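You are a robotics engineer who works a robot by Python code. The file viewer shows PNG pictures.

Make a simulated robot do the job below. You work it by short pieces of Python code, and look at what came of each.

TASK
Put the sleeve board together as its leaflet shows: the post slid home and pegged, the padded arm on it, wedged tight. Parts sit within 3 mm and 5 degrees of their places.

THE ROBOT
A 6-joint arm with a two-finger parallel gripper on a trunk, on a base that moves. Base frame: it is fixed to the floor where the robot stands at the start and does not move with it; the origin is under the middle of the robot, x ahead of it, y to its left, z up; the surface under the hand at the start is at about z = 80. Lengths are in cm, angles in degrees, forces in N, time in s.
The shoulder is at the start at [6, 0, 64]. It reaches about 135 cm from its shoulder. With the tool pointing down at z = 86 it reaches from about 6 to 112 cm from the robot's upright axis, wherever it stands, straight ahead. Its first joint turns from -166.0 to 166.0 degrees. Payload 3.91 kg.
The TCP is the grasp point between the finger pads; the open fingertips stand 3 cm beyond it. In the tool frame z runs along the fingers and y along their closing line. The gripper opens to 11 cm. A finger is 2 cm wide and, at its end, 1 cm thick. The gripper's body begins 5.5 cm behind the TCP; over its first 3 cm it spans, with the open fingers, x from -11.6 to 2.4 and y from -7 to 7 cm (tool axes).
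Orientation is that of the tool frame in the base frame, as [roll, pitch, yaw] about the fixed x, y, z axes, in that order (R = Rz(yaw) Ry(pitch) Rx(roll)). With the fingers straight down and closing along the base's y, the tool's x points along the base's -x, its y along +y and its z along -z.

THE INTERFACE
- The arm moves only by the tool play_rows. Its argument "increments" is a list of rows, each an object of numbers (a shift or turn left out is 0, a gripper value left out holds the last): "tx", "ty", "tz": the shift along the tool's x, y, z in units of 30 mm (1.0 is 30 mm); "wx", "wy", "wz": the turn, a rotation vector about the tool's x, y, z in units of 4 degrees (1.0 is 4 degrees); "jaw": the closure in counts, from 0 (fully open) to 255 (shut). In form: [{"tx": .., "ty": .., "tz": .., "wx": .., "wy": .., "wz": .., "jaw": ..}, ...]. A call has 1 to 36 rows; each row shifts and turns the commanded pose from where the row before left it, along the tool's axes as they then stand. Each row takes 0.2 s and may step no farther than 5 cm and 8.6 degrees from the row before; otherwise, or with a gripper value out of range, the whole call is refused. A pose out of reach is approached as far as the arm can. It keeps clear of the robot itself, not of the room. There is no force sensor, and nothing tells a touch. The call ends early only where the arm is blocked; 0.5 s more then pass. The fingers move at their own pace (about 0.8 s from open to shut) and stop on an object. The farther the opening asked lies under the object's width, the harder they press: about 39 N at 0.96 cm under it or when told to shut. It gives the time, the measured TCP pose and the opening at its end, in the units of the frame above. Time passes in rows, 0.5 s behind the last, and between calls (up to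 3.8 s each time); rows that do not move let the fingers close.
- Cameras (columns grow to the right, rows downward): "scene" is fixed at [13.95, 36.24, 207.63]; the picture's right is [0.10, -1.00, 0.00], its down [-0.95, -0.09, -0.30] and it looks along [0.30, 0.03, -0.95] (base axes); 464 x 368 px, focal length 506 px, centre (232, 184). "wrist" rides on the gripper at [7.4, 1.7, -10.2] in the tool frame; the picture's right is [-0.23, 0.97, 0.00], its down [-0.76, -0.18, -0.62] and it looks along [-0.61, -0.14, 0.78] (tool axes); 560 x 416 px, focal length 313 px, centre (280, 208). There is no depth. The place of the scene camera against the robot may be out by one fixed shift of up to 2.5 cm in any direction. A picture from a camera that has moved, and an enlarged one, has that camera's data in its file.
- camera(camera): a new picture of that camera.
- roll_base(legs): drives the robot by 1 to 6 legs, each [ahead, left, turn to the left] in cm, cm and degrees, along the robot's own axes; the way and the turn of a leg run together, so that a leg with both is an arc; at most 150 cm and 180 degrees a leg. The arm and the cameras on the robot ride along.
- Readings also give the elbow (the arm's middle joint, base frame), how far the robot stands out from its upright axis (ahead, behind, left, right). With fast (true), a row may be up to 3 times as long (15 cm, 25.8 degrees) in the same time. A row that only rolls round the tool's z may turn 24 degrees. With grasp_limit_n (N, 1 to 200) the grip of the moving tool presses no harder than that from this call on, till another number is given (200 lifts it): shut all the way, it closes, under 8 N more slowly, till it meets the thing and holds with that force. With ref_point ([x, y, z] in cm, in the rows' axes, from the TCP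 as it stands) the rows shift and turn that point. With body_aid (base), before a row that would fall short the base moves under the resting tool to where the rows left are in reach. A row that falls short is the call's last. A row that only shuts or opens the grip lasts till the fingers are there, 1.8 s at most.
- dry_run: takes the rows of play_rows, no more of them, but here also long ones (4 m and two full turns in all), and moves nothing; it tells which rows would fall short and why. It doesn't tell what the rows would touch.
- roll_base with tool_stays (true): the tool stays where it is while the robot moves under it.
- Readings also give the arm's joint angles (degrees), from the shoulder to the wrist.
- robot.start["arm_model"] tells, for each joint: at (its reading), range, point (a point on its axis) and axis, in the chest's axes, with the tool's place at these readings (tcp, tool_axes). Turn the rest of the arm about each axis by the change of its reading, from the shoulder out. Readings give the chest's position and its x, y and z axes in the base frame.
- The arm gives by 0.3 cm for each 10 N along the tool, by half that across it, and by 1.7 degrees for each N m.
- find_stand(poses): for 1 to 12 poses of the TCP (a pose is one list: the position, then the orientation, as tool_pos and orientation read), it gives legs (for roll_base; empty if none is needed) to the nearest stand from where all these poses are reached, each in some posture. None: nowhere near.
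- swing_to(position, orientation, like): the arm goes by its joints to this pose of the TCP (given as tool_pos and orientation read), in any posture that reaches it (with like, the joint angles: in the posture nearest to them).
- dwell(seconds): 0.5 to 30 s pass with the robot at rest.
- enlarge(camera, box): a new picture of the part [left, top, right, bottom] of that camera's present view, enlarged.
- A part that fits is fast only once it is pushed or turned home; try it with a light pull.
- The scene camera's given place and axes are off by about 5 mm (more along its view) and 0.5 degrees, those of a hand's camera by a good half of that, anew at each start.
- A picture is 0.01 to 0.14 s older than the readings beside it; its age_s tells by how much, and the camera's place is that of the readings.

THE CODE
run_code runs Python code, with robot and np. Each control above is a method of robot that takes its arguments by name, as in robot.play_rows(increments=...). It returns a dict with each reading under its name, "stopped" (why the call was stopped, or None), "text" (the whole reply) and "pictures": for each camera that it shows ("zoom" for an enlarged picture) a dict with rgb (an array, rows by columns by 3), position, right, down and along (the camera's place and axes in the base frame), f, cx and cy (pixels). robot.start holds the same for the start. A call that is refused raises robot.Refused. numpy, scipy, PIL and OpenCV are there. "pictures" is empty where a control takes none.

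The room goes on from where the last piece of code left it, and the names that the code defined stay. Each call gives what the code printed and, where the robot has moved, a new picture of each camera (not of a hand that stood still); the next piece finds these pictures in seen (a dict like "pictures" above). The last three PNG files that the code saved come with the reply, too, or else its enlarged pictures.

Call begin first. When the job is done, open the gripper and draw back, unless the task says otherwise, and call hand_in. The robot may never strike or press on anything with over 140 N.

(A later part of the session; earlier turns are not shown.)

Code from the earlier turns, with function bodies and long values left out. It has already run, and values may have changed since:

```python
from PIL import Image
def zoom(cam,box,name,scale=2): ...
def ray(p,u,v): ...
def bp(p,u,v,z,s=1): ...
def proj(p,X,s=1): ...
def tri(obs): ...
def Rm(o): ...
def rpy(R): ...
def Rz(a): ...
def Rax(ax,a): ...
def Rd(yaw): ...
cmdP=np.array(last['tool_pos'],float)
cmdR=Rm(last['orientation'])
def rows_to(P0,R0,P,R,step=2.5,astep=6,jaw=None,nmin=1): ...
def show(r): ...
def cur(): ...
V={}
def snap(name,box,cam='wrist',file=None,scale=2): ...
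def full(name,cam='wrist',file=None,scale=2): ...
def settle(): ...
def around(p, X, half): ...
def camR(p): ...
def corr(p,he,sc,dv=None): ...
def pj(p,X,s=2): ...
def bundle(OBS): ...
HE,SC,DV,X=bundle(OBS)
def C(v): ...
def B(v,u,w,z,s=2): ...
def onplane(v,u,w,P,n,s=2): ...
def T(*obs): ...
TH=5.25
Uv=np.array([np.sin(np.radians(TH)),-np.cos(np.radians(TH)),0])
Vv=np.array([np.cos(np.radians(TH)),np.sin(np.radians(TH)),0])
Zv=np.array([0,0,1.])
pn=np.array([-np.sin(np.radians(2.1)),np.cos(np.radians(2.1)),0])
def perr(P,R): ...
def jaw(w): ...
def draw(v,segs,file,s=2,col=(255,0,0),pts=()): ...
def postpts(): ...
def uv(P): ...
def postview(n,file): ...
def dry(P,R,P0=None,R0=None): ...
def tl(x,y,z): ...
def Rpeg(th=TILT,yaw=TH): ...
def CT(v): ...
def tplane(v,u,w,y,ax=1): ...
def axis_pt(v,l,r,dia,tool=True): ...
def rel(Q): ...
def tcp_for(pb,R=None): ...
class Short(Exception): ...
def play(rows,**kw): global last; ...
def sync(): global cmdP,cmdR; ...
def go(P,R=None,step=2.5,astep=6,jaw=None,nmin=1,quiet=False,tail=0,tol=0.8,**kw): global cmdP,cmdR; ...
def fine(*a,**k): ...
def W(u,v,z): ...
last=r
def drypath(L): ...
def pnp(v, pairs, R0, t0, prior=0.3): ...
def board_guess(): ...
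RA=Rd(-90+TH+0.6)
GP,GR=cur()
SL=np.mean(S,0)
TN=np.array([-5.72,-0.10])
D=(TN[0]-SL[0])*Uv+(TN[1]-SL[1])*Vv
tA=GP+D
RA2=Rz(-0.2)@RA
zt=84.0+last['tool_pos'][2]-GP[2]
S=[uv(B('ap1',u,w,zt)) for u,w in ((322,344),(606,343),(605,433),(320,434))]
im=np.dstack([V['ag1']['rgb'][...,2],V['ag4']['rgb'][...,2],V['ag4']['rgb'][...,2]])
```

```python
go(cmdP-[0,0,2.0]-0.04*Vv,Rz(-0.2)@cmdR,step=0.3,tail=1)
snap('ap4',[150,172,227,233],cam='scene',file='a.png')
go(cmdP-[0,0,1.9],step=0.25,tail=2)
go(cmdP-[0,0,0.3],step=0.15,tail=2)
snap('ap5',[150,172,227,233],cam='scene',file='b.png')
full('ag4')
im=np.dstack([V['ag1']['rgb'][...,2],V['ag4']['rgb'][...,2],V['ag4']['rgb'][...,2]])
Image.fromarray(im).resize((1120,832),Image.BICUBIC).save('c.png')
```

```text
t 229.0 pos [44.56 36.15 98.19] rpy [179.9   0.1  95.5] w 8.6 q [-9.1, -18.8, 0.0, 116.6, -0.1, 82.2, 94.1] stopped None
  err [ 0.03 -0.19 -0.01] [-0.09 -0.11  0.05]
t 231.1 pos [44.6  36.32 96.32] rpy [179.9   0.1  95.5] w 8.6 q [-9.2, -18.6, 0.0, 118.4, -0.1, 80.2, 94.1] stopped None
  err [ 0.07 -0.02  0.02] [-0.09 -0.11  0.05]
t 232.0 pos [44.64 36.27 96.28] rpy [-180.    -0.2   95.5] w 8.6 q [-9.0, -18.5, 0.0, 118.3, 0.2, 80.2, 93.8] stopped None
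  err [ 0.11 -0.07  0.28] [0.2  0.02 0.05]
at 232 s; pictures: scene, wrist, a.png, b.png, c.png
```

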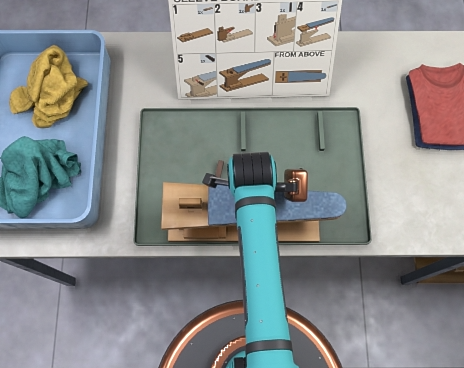

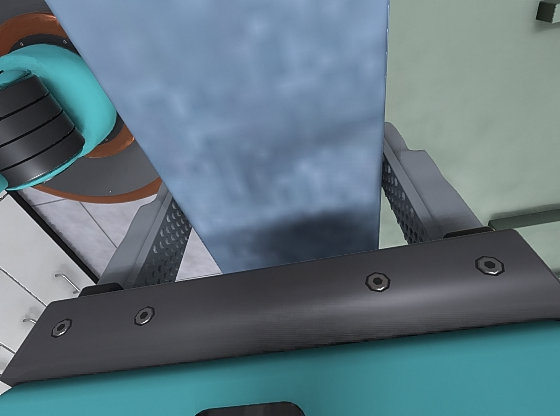

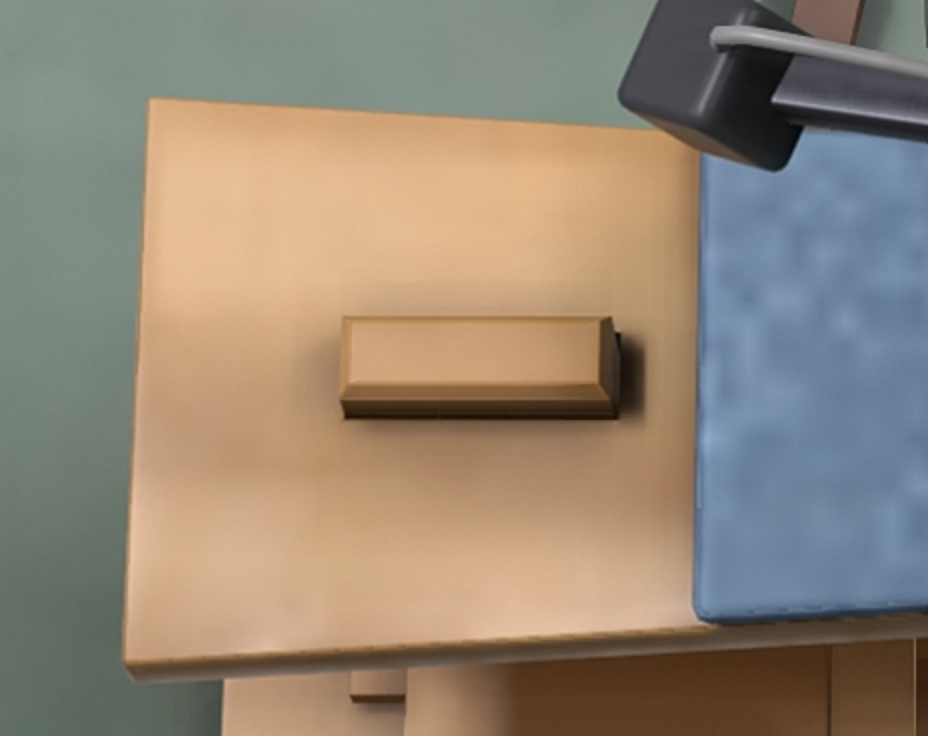

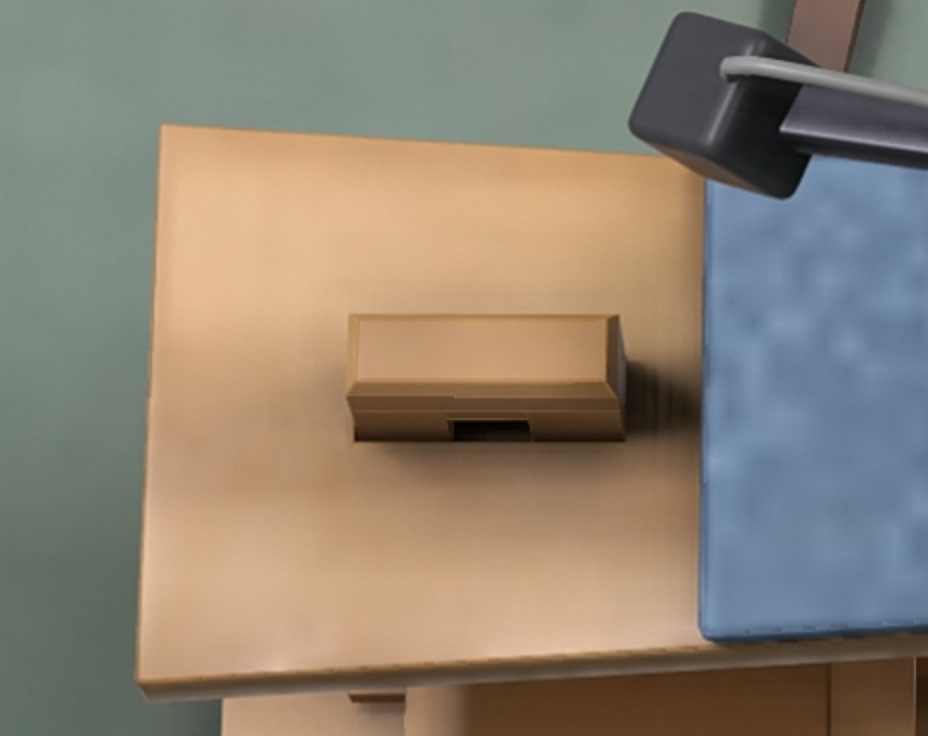

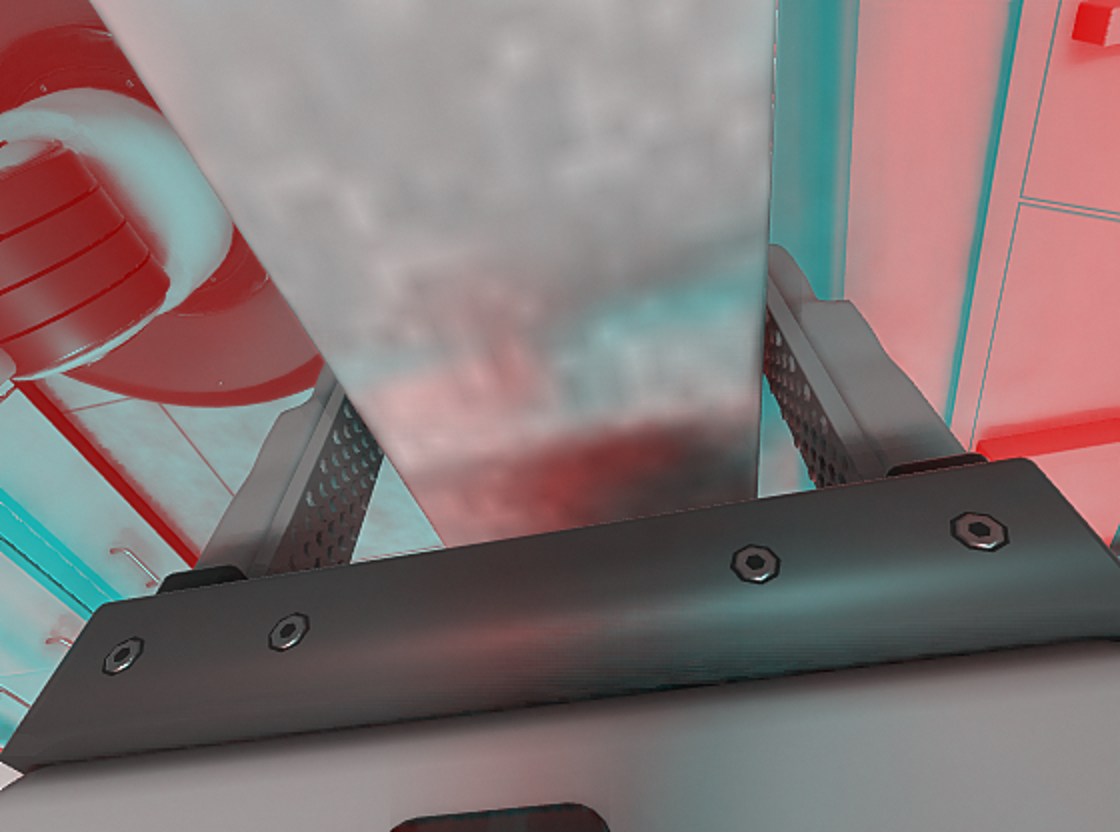

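```python
go(cmdP+[0,0,0.25],tail=1)
show(play([dict(jaw=jaw(10.8))]+[dict(tx=0.0)]))
go(cmdP+[0,0,6],step=1.2,quiet=True)
go(cmdP+[0,0,7],quiet=True)
go(W(-5.7,-4,109),Rd(TH),astep=7,quiet=True);show(settle())
p=full('wh0',file='a.png');snap('wh1',around(p,W(-5.7,0,96.5),5),file='b.png');
```

```text
t 232.5 pos [44.64 36.31 96.3 ] rpy [-180.    -0.1   95.5] w 8.6 q [-9.1, -18.5, 0.0, 118.3, 0.0, 80.2, 93.9] stopped None
  err [ 0.11 -0.03  0.05] [0.1  0.01 0.05]
t 233.3 pos [44.77 36.41 96.11] rpy [-179.9    0.1   95.6] w 10.79 q [-9.3, -18.4, 0.0, 118.4, 0.0, 80.0, 94.1] stopped None
t 239.4 pos [ 39.54  48.6  108.87] rpy [ 179.6   -0.1 -174.7] w 10.79 q [-28.1, -18.9, 0.0, 105.4, 0.4, 93.6, 23.2] stopped None
at 239 s; pictures: scene, wrist, a.png, b.png
```

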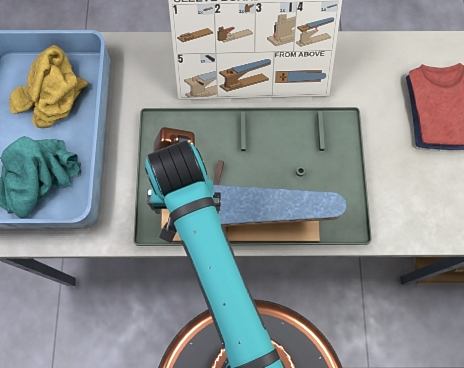

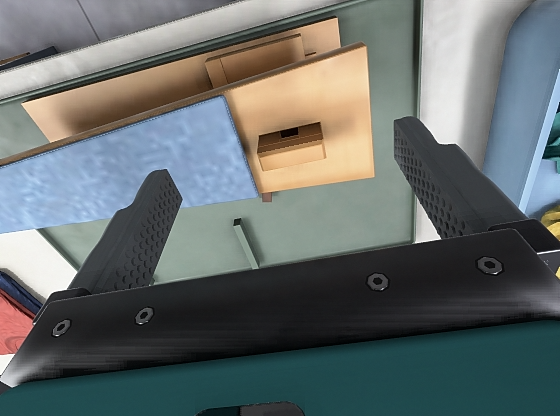

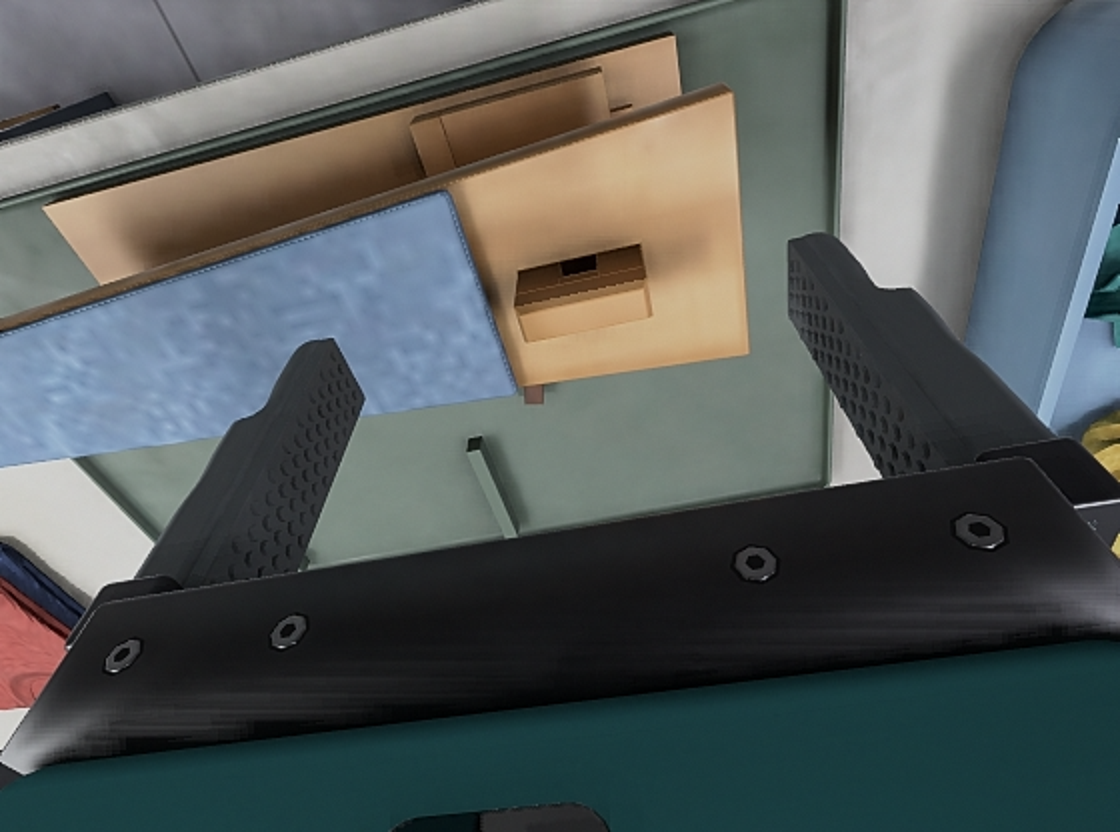

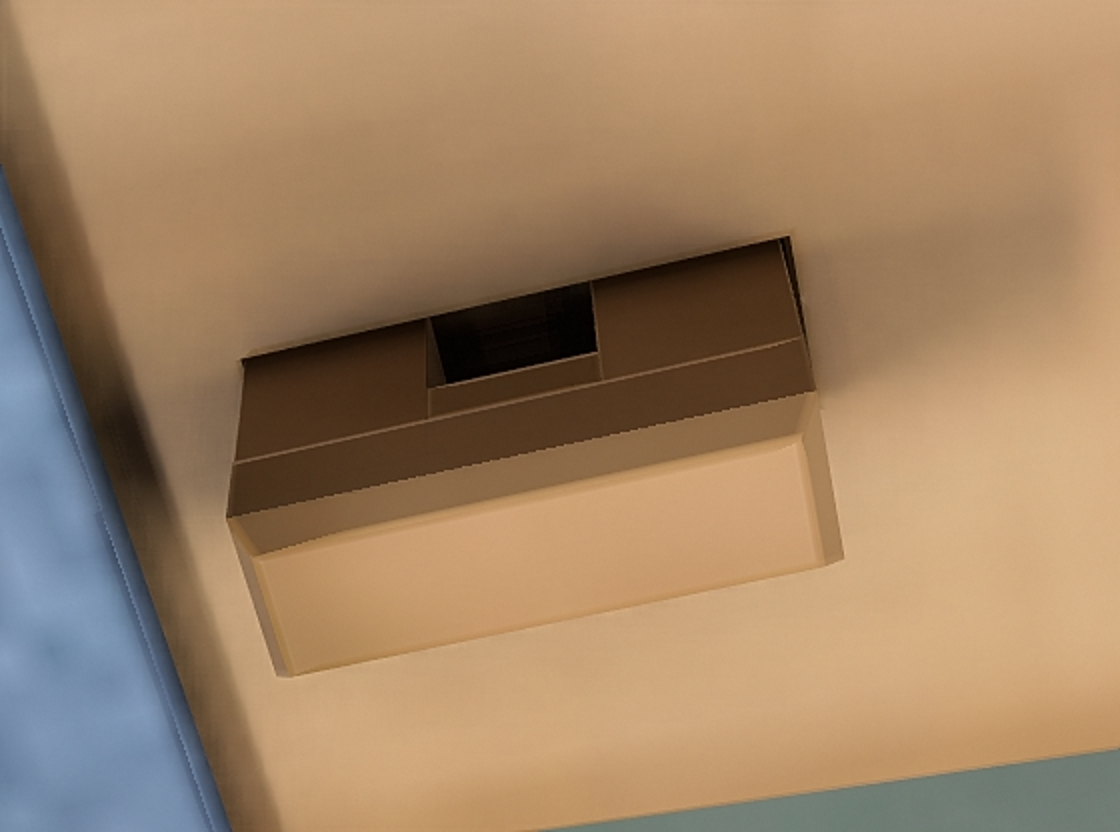

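```python
p0=B('wh1',245,360,95.55);print(uv(p0),uv(B('wh1',790,236,95.55)))
pf=p0+0.05*Vv
for n,(u,w) in dict(baseR=(430,319),baseL=(593,281),roofR=(428,389),roofL=(598,351),seamR=(428,418),seamL=(601,380),chR=(227,517),chL=(816,391)).items(): print(n,uv(onplane('wh1',u,w,pf,Vv)))
for n,(u,w) in dict(roof1=(849,443),roof2=(922,432),seam=(854,457)).items(): print(n,onplane('C1',u,w,X['tFL'],pn)[2]+1.6)
print(drypath([(W(-5.7,5,109),Rd(90)),(W(-5.7,10,107),Rd(TH+175)),(W(-5.7,10,101),Rd(TH+175))]))
go(W(-5.7,5,109),Rd(90),astep=8,quiet=True)
go(W(-5.7,10,107),Rd(TH+175),astep=8,quiet=True)
go(W(-5.7,11,101),quiet=True);show(settle())
p=full('wh2',file='a.png');snap('wh3',around(p,W(-5.7,0,96.5),4.5),file='b.png');
```

```text
[-3.   -0.87 95.55] [-8.09 -0.9  95.55]
baseR [-4.74 -0.82 95.44]
baseL [-6.28 -0.82 95.4 ]
roofR [-4.71 -0.82 96.87]
roofL [-6.24 -0.82 96.85]
seamR [-4.7  -0.82 97.42]
seamL [-6.23 -0.82 97.42]
chR [-2.95 -0.82 98.45]
chL [-7.97 -0.82 98.45]
roof1 97.0102251012741
roof2 96.98883422912948
seam 97.49981756316124
11 rows [11]
every row is in reach
t 246.9 pos [ 54.34  50.31 100.83] rpy [180.    0.    0.1] w 10.79 q [-22.3, -5.9, 0.0, 102.7, 0.1, 83.1, -157.4] stopped None
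at 247 s; pictures: scene, wrist, a.png, b.png
```

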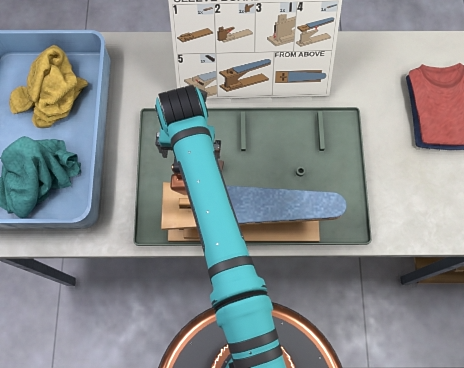

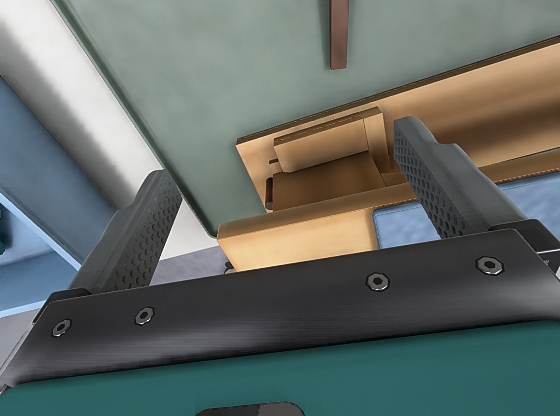

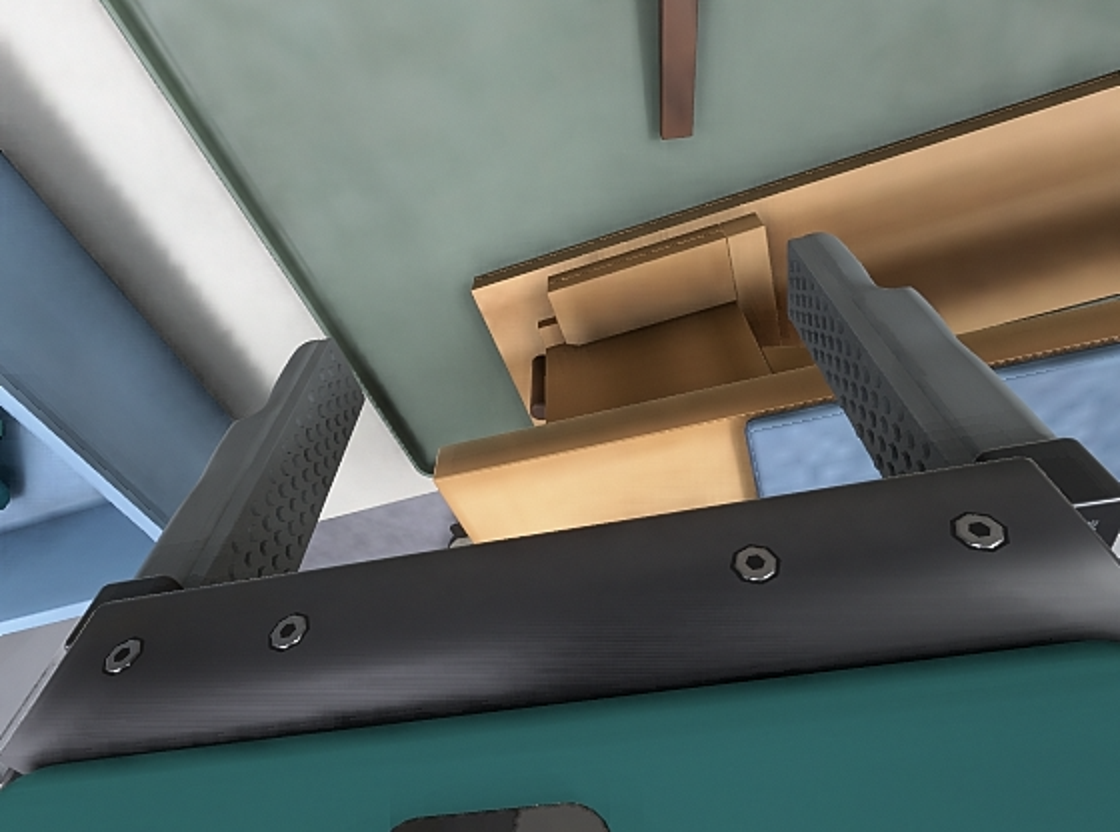

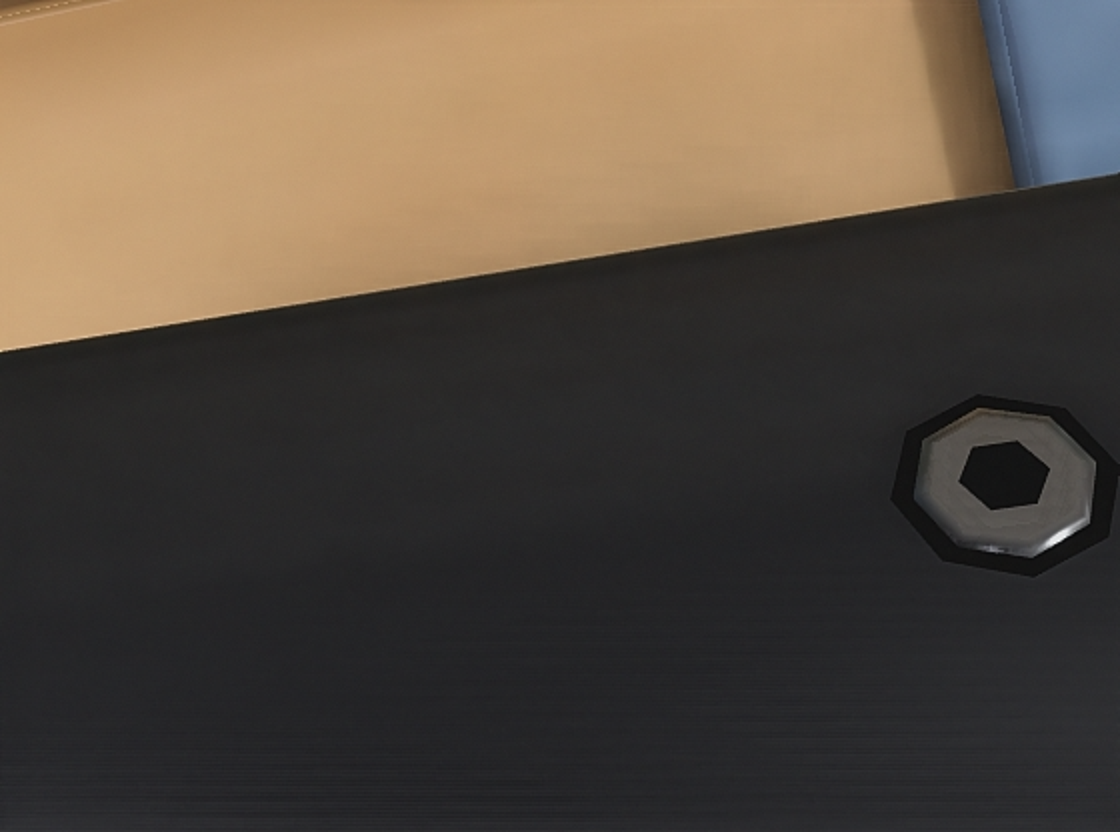

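```python
go(W(-5.7,11,106),quiet=True)
go(W(-5.7,7,106),quiet=True);show(settle())
p=full('wh4');snap('wh5',around(p,W(-5.7,0,96.8),4.5),file='a.png')
go(W(-2,16,106),quiet=True)
WC=(X['wnL']+X['wnR']+X['wkL']+X['wkR'])/4
go([WC[0]+3,WC[1],97],Rd(173),step=1.5,quiet=True,jaw=jaw(5));show(settle())
p=full('wg0',file='b.png');snap('wg1',around(p,WC,6),file='c.png');
```

```text
t 249.3 pos [ 50.5   49.6  105.52] rpy [180.    0.    0.1] w 10.79 q [-23.4, -9.5, 0.0, 101.1, 0.1, 88.2, -156.3] stopped None
t 252.8 pos [59.74 44.28 96.71] rpy [-180.    0.   -7.] w 5.0 q [-14.5, -2.7, 0.0, 103.8, 0.1, 78.7, -158.0] stopped None
at 253 s; pictures: scene, wrist, a.png, b.png, c.png
```

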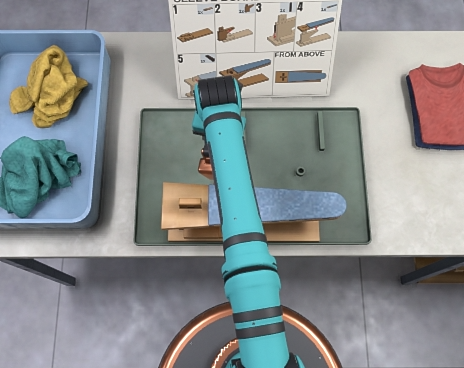

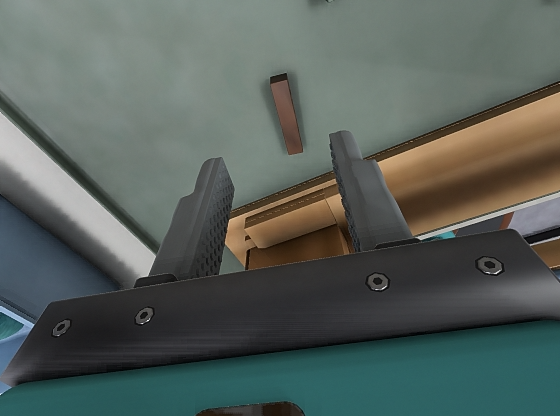

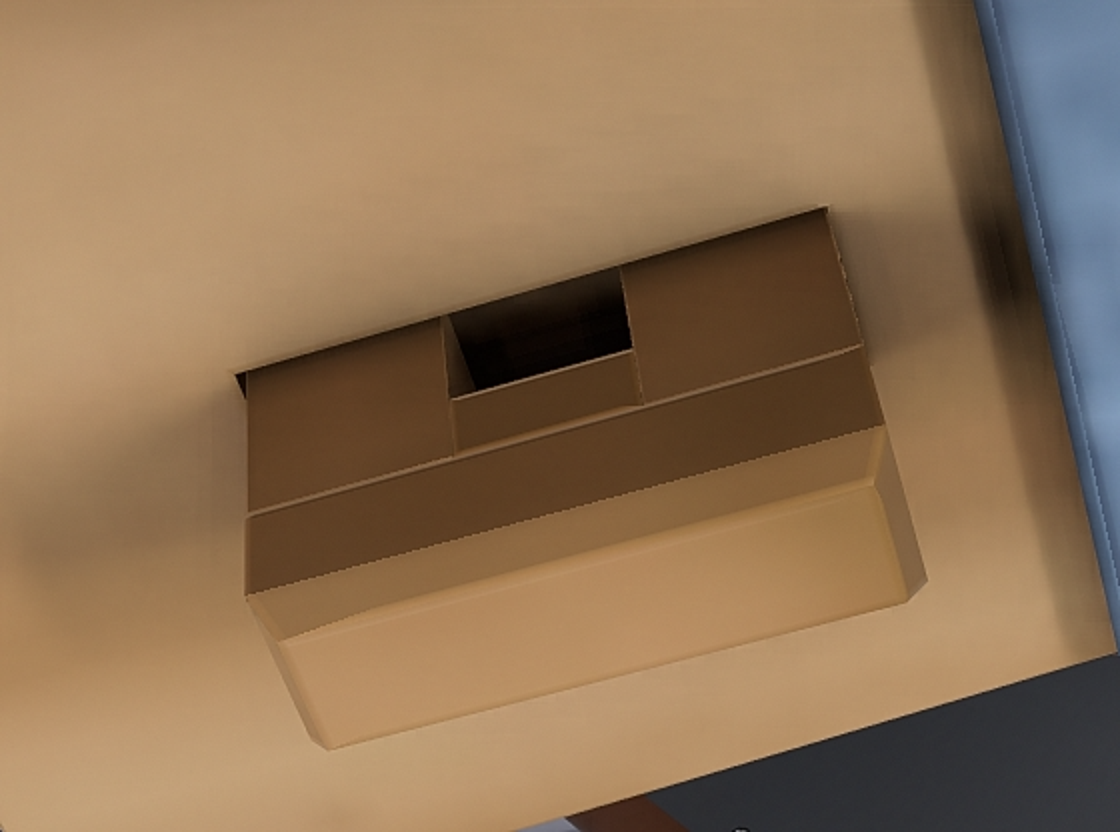

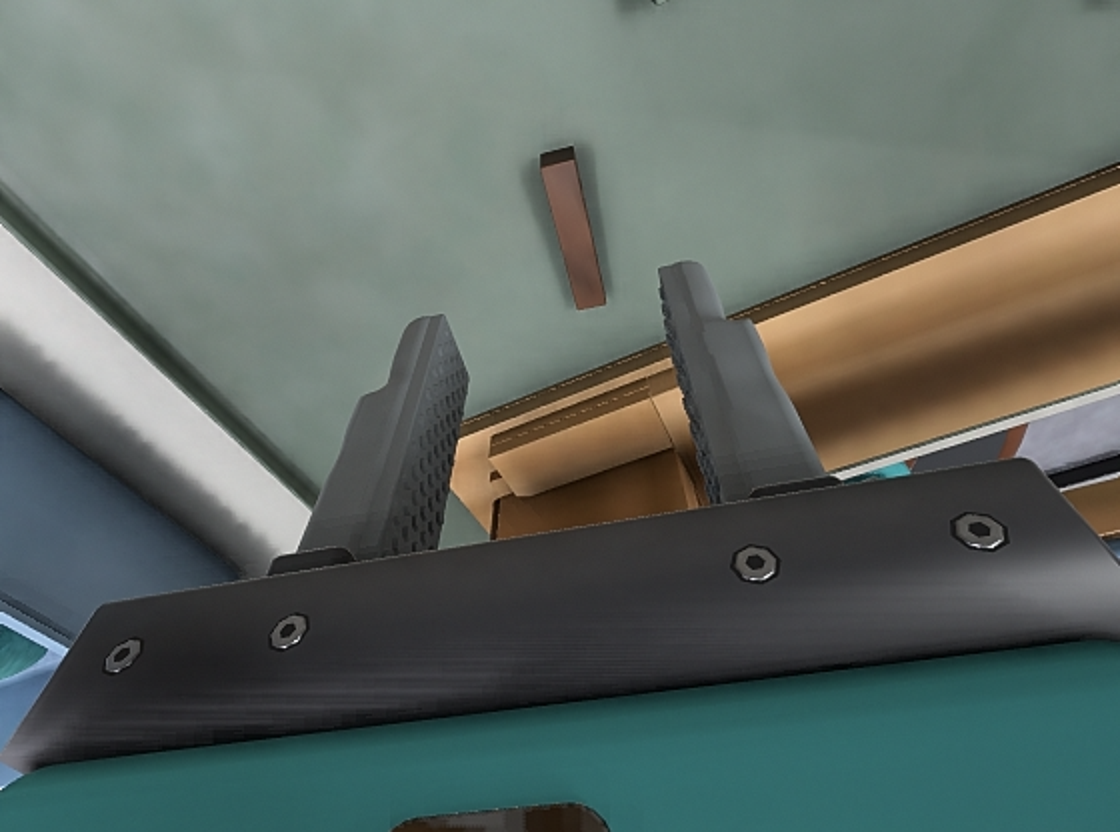

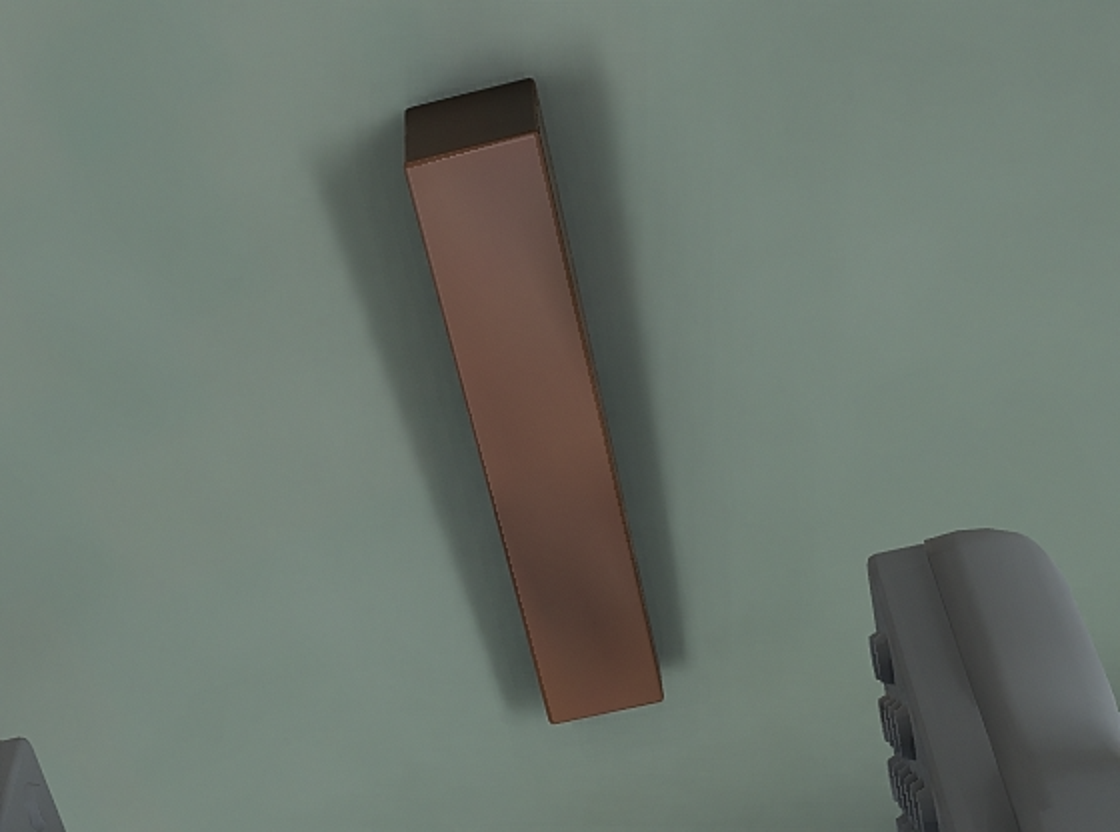

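```python
p0=B('wh5',235,375,95.55);print(uv(p0),uv(B('wh5',828,207,95.55)))
pf=p0-0.05*Vv
for n,(u,w) in dict(baseL=(442,317),baseR=(621,267),roofL=(451,399),roofR=(633,348),seamL=(455,456),seamR=(641,404),chL=(246,598),chR=(884,425)).items(): print(n,uv(onplane('wh5',u,w,pf,Vv)))
k1,k2=B('wg1',406,166,81.96),B('wg1',540,132,81.96);n1,n2=B('wg1',551,725,81.17),B('wg1',664,700,81.17)
K=(k1+k2)/2;N=(n1+n2)/2;wdv=(K-N)*[1,1,0];WL=np.linalg.norm(wdv);wdv/=WL;WA=np.degrees(np.arctan2(wdv[1],wdv[0]))
print(K,N,WL,WA,np.linalg.norm(k1-k2),np.linalg.norm(n1-n2),B('wg1',405,109,80.4),B('wg1',535,78,80.4))
WT=25
wn=np.cross(Zv,wdv)
RW=Rax(wn,WT)@Rd(180+WA);print(RW)
rear=K+0.25*wdv;rear[2]=80.62
GW=rear-RW@np.array([1,0,3.]);print('tcp',GW,'front corner',GW+RW@np.array([-1,0,3.]))
for y in (-4.6,4.6):
    print('housing',uv(GW+RW@np.array([-11.6,y,-5.5])),uv(GW+RW@np.array([-11.6,y,-13])))
print(drypath([(GW+[0,0,13],RW),(GW,RW)]))
```

```text
[-8.3   0.45 95.55] [-3.13  0.52 95.55]
baseL [-6.47  0.4  95.45]
baseR [-4.9   0.4  95.42]
roofL [-6.44  0.4  96.62]
roofR [-4.91  0.4  96.59]
seamL [-6.44  0.4  97.38]
seamR [-4.91  0.4  97.34]
chL [-8.19  0.4  98.48]
chR [-3.14  0.4  98.36]
[59.66 44.25 81.96] [52.79 45.09 81.17] 6.9138025883226435 -6.912279434366057 1.3687418218780962 1.373367072453547 [59.84 44.94 80.4 ] [59.66 43.56 80.4 ]
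[[ 0.9  -0.12 -0.42]
 [-0.11 -0.99  0.05]
 [-0.42  0.   -0.91]]
tcp [60.26 44.18 83.76] front corner [58.1  44.44 81.47]
housing [-5.39  9.34 93.65] [ -4.72  12.44 100.45]
housing [ 3.61  7.41 93.65] [  4.27  10.5  100.45]
4 rows [4]
every row is in reach
at 253 s; pictures: scene, wrist
```

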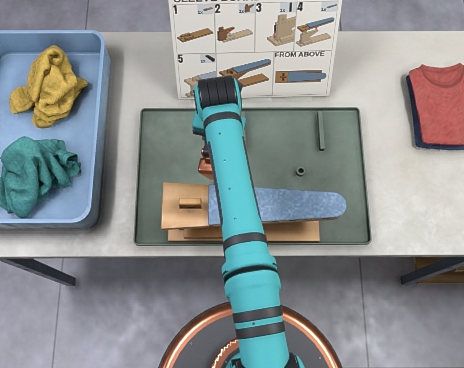

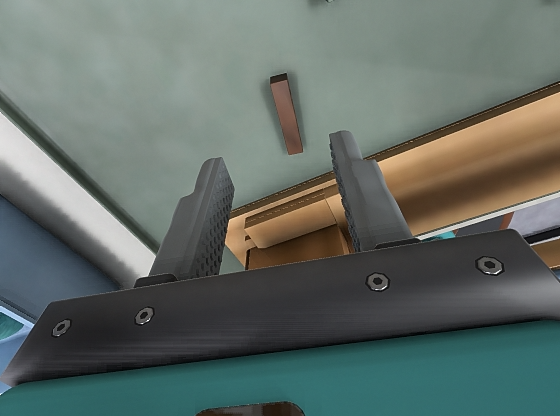

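```python
go(GW+[0.5,0,13],RW,jaw=jaw(3.6),quiet=True)
go(GW+[0,0,3],step=1.2,quiet=True);fine(n=2,tp=0.12,ta=0.35)
p=full('wg2');snap('wg3',around(p,(K+N)/2,5.5),file='a.png');
```

```text
t 259.0 pos [60.24 44.07 86.62] rpy [179.5  25.   -6.7] w 3.6 q [-11.6, 7.9, 0.0, 104.4, 7.4, 91.4, -162.7] stopped None
  fine err [-0.02 -0.11 -0.14] [-0.45  0.05  0.42]
at 259 s; pictures: scene, wrist, a.png
```

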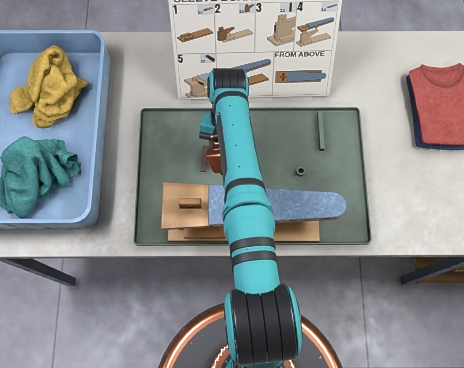

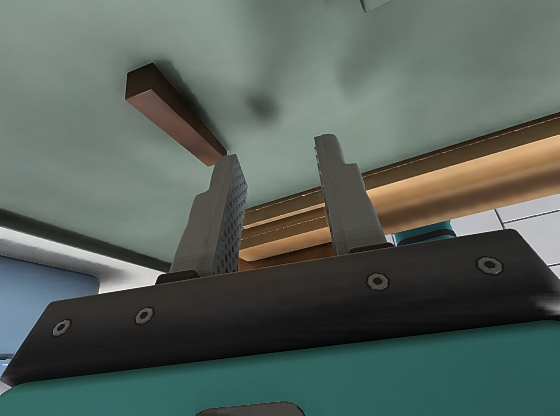

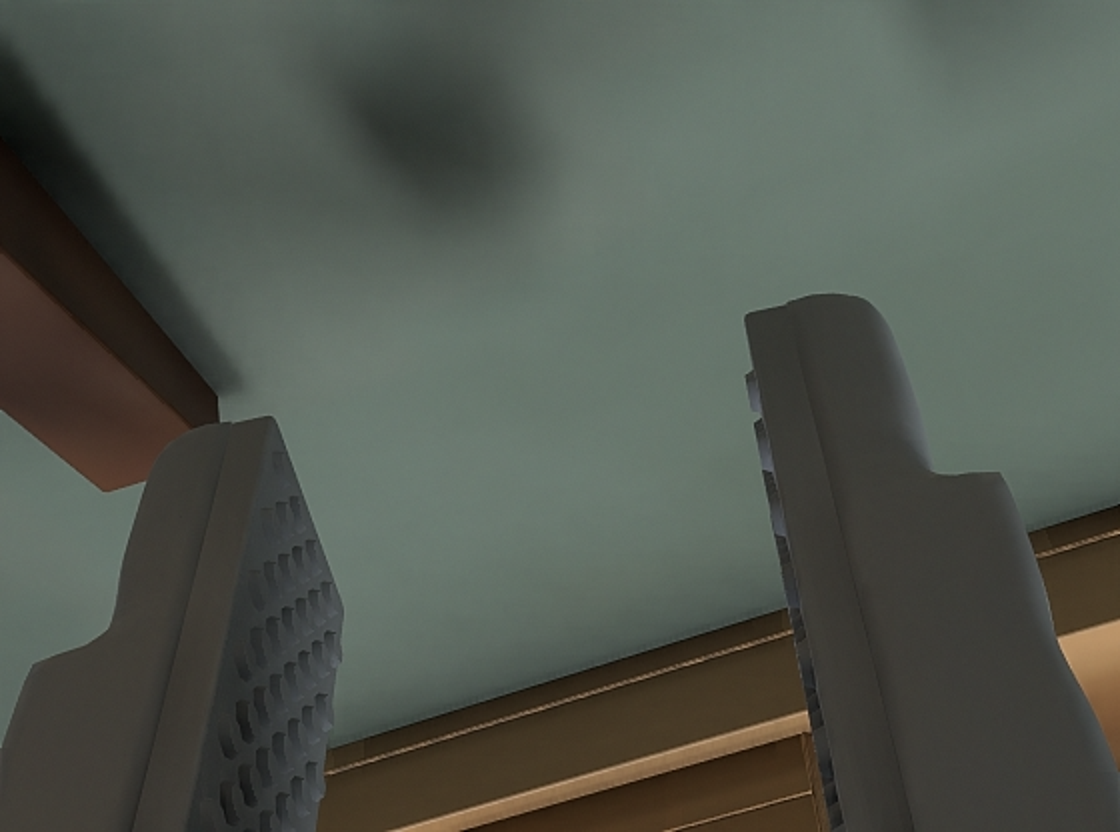

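```python
print(last['text'])
draw('wg2',[(k1,k2),(k1,n1),(k2,n2),(n1,n2),(W(-12.24,5.29,81.98),W(25.7,5.55,81.98)),(W(-8.3,4.82,83.8),W(0.42,4.86,83.8))],'a.png')
print(B('wg2',250,198,81.96),B('wg2',303,178,81.96),B('wg2',418,332,81.17),B('wg2',254,146,80.4),B('wg2',306,125,80.4))
snap('sc2',[170,120,270,200],cam='scene',file='b.png');
```

```text
clock: 259.0
tool_pos: [60.24, 44.07, 86.62]
orientation: [179.5, 25.0, -6.7]
width: 3.6
joint angles: [-11.6, 7.9, 0.0, 104.4, 7.4, 91.4, -162.7]
elbow: [17.47, 32.19, 122.18]
joints allow a turn about the tool's z of: [330.0, -10.0]
robot x, y, heading: [-1.25, 29.4, 0.6]
stands out: [76.0, 30.5, 30.5, 30.5]
chest position: [5.09, 29.66, 63.96]
chest axes: [[1.0, 0.0079, -0.0035], [-0.0079, 1.0, -0.0006], [0.0035, 0.0006, 1.0]]
[63.68 49.46 81.96] [63.68 48.13 81.96] [56.84 49.35 81.17] [63.74 49.51 80.4 ] [63.74 48.14 80.4 ]
at 259 s; pictures: a.png, b.png
```

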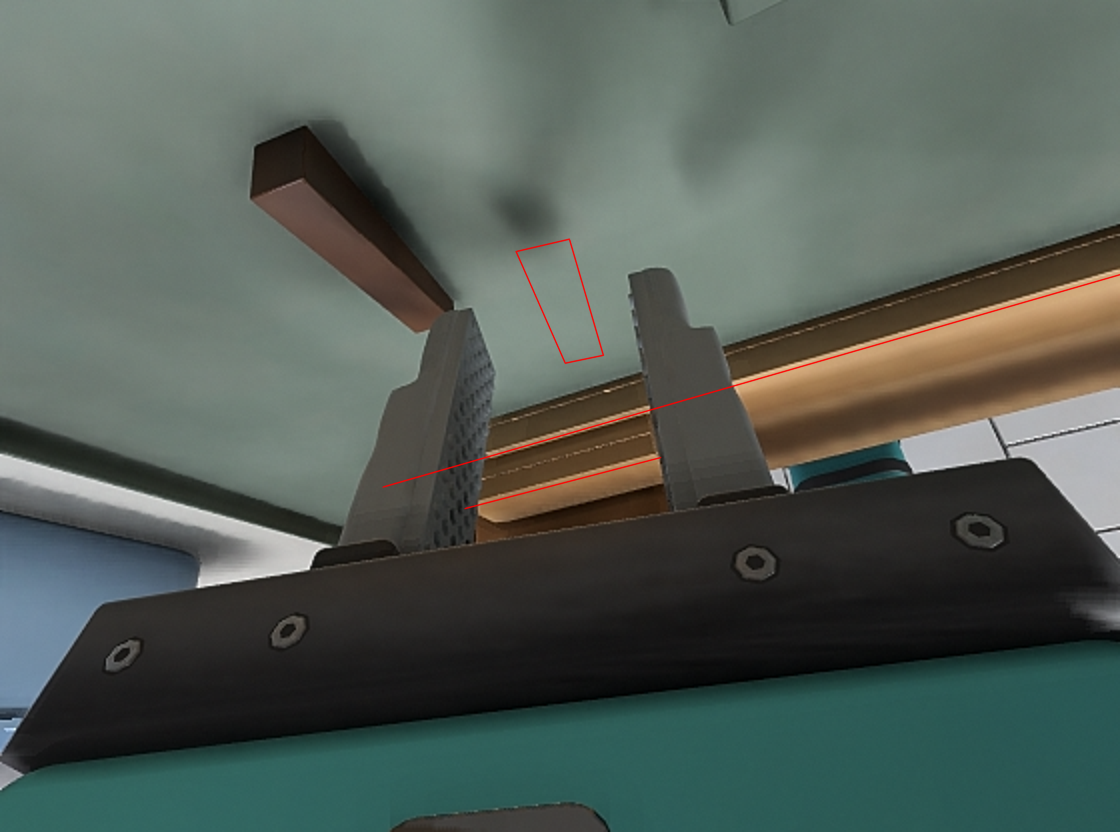

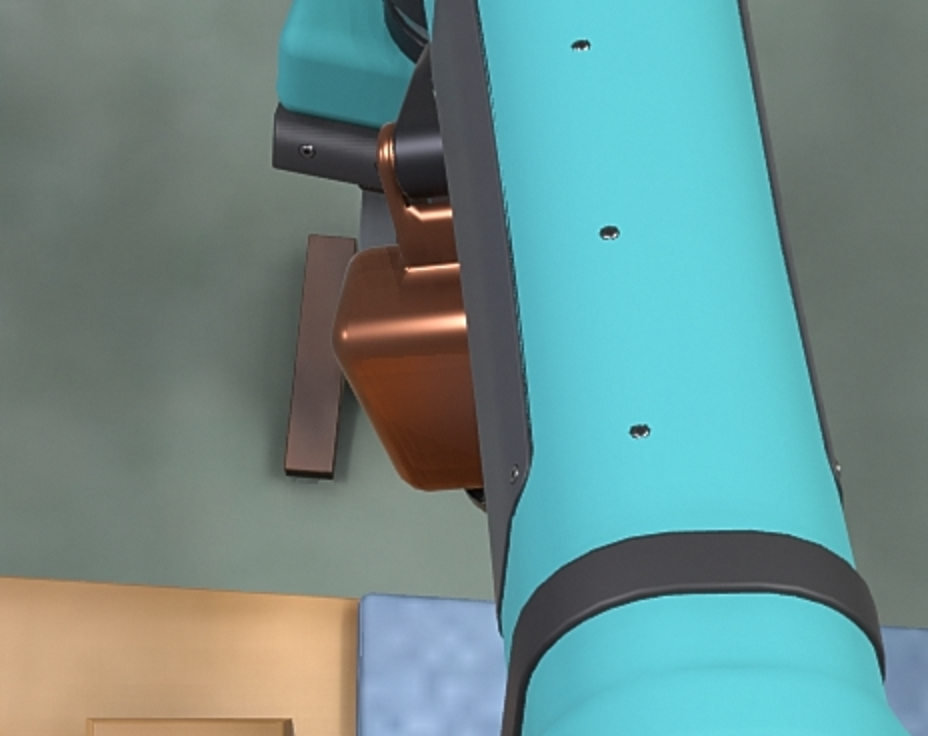

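```python
RW=Rax([0,1,0],WT)@Rd(180)
go(cmdP+[0,0,3],step=1,quiet=True)
go([64.3,48.7,89.5],RW,step=1.2,tail=2)
p=full('wg4',file='b.png');snap('wg5',around(p,[60.5,48.8,81.3],5),file='a.png');
```

```text
t 261.7 pos [64.22 48.73 89.4 ] rpy [179.6  25.1  -0.1] w 3.6 q [-15.4, 12.1, 0.0, 96.1, 6.3, 95.9, -164.9] stopped None
  err [-0.08  0.03 -0.1 ] [-0.36  0.1   0.07]
at 262 s; pictures: scene, wrist, b.png, a.png
```

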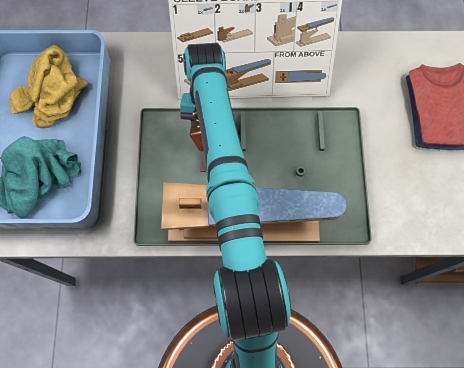

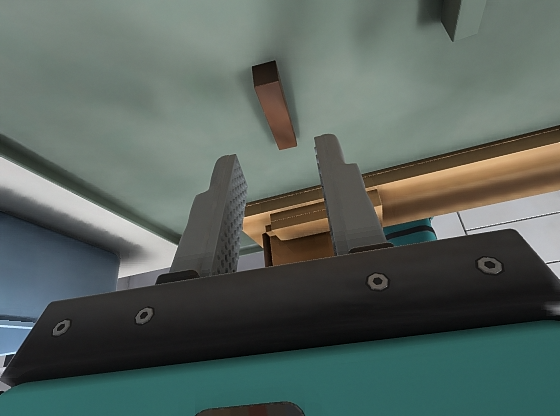

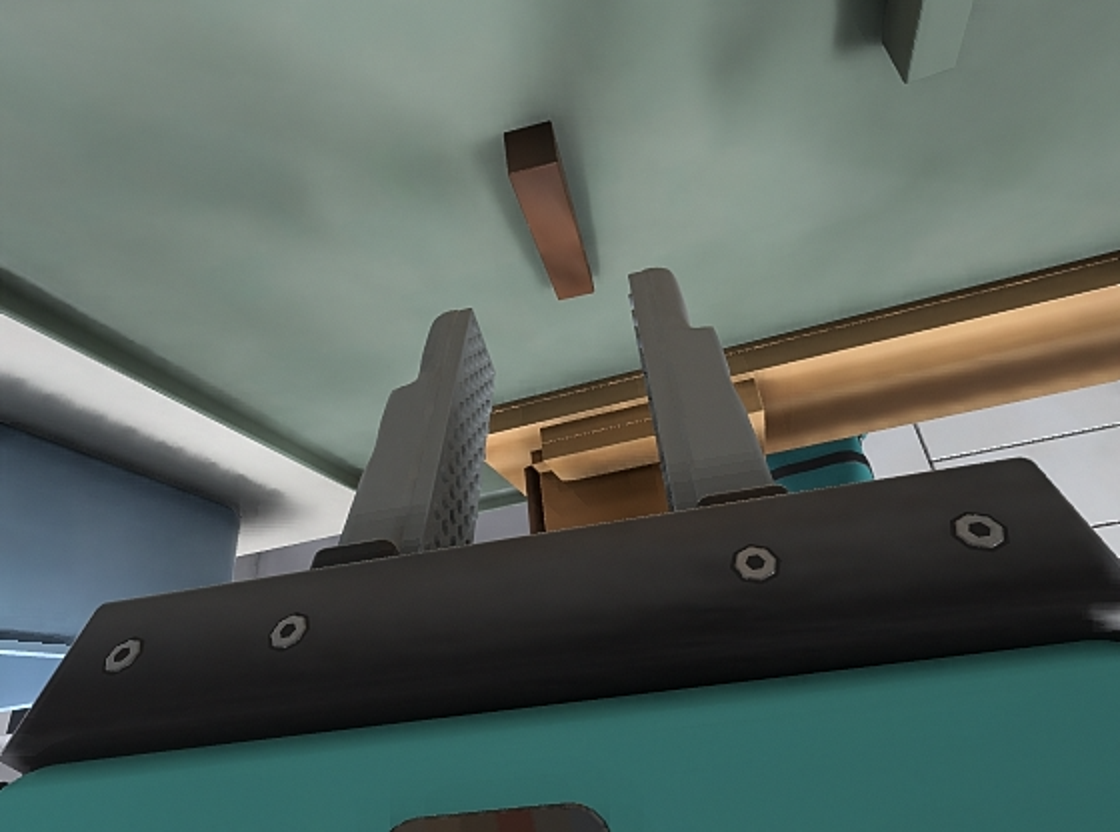

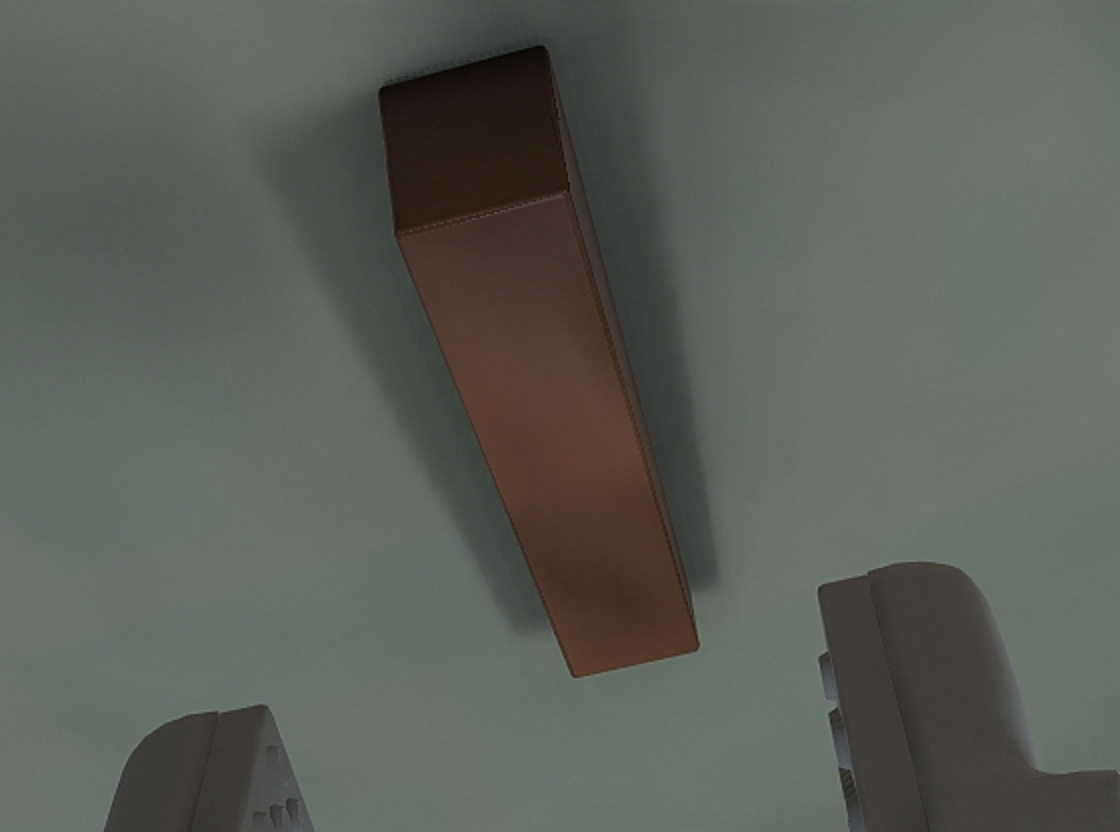

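```python
k1,k2=B('wg5',397,236,81.98),B('wg5',569,190,81.98);n1,n2=B('wg5',573,679,81.17),B('wg5',700,650,81.17)
K=(k1+k2)/2;N=(n1+n2)/2;wdv=(K-N)*[1,1,0];WL=np.linalg.norm(wdv);wdv/=WL;WA=np.degrees(np.arctan2(wdv[1],wdv[0]))
print(K,N,WL,WA,np.linalg.norm(k1-k2),np.linalg.norm(n1-n2),B('wg5',379,89,80.4),B('wg5',546,44,80.4))
print(T(('wg5',397,236),('wg2',250,198),('sc2',310,235)),T(('wg5',573,679),('wg2',418,332),('sc2',285,470)))
wn=np.cross(Zv,wdv)
RW=Rax(wn,WT)@Rd(180+WA)
rear=K+0.2*wdv;rear[2]=80.66
GW=rear-RW@np.array([1,0,3.]);print('tcp',GW)
go(GW+[0,0,2.2],RW,step=1,quiet=True);fine(n=2,tp=0.12,ta=0.4)
go(GW+[0,0,0.1],step=0.5,tail=2)
snap('wg6',[195,110,375,244],file='a.png');
```

```text
[63.65 48.75 81.98] [56.75 48.72 81.17] 6.903429478374498 0.24418724588996374 1.3586797066065817 1.3734807945513585 [63.69 49.45 80.4 ] [63.71 48.08 80.4 ]
(array([63.56, 49.43, 81.87]), [0.02, 0.11, 0.11]) (array([56.6 , 49.39, 81.03]), [0.05, 0.08, 0.1])
tcp [64.21 48.75 83.8 ]
t 264.8 pos [64.36 48.87 85.94] rpy [-179.9   25.3    0. ] w 3.6 q [-15.3, 13.0, 0.0, 98.6, 6.6, 92.6, -165.4] stopped None
  fine err [ 0.15  0.12 -0.06] [ 0.09  0.3  -0.29]
t 266.5 pos [64.3  48.8  83.74] rpy [-179.9   25.3    0.1] w 3.6 q [-15.3, 13.7, 0.0, 100.0, 6.6, 90.6, -165.7] stopped None
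  err [ 0.09  0.05 -0.16] [ 0.09  0.3  -0.19]
at 266 s; pictures: scene, wrist, a.png
```

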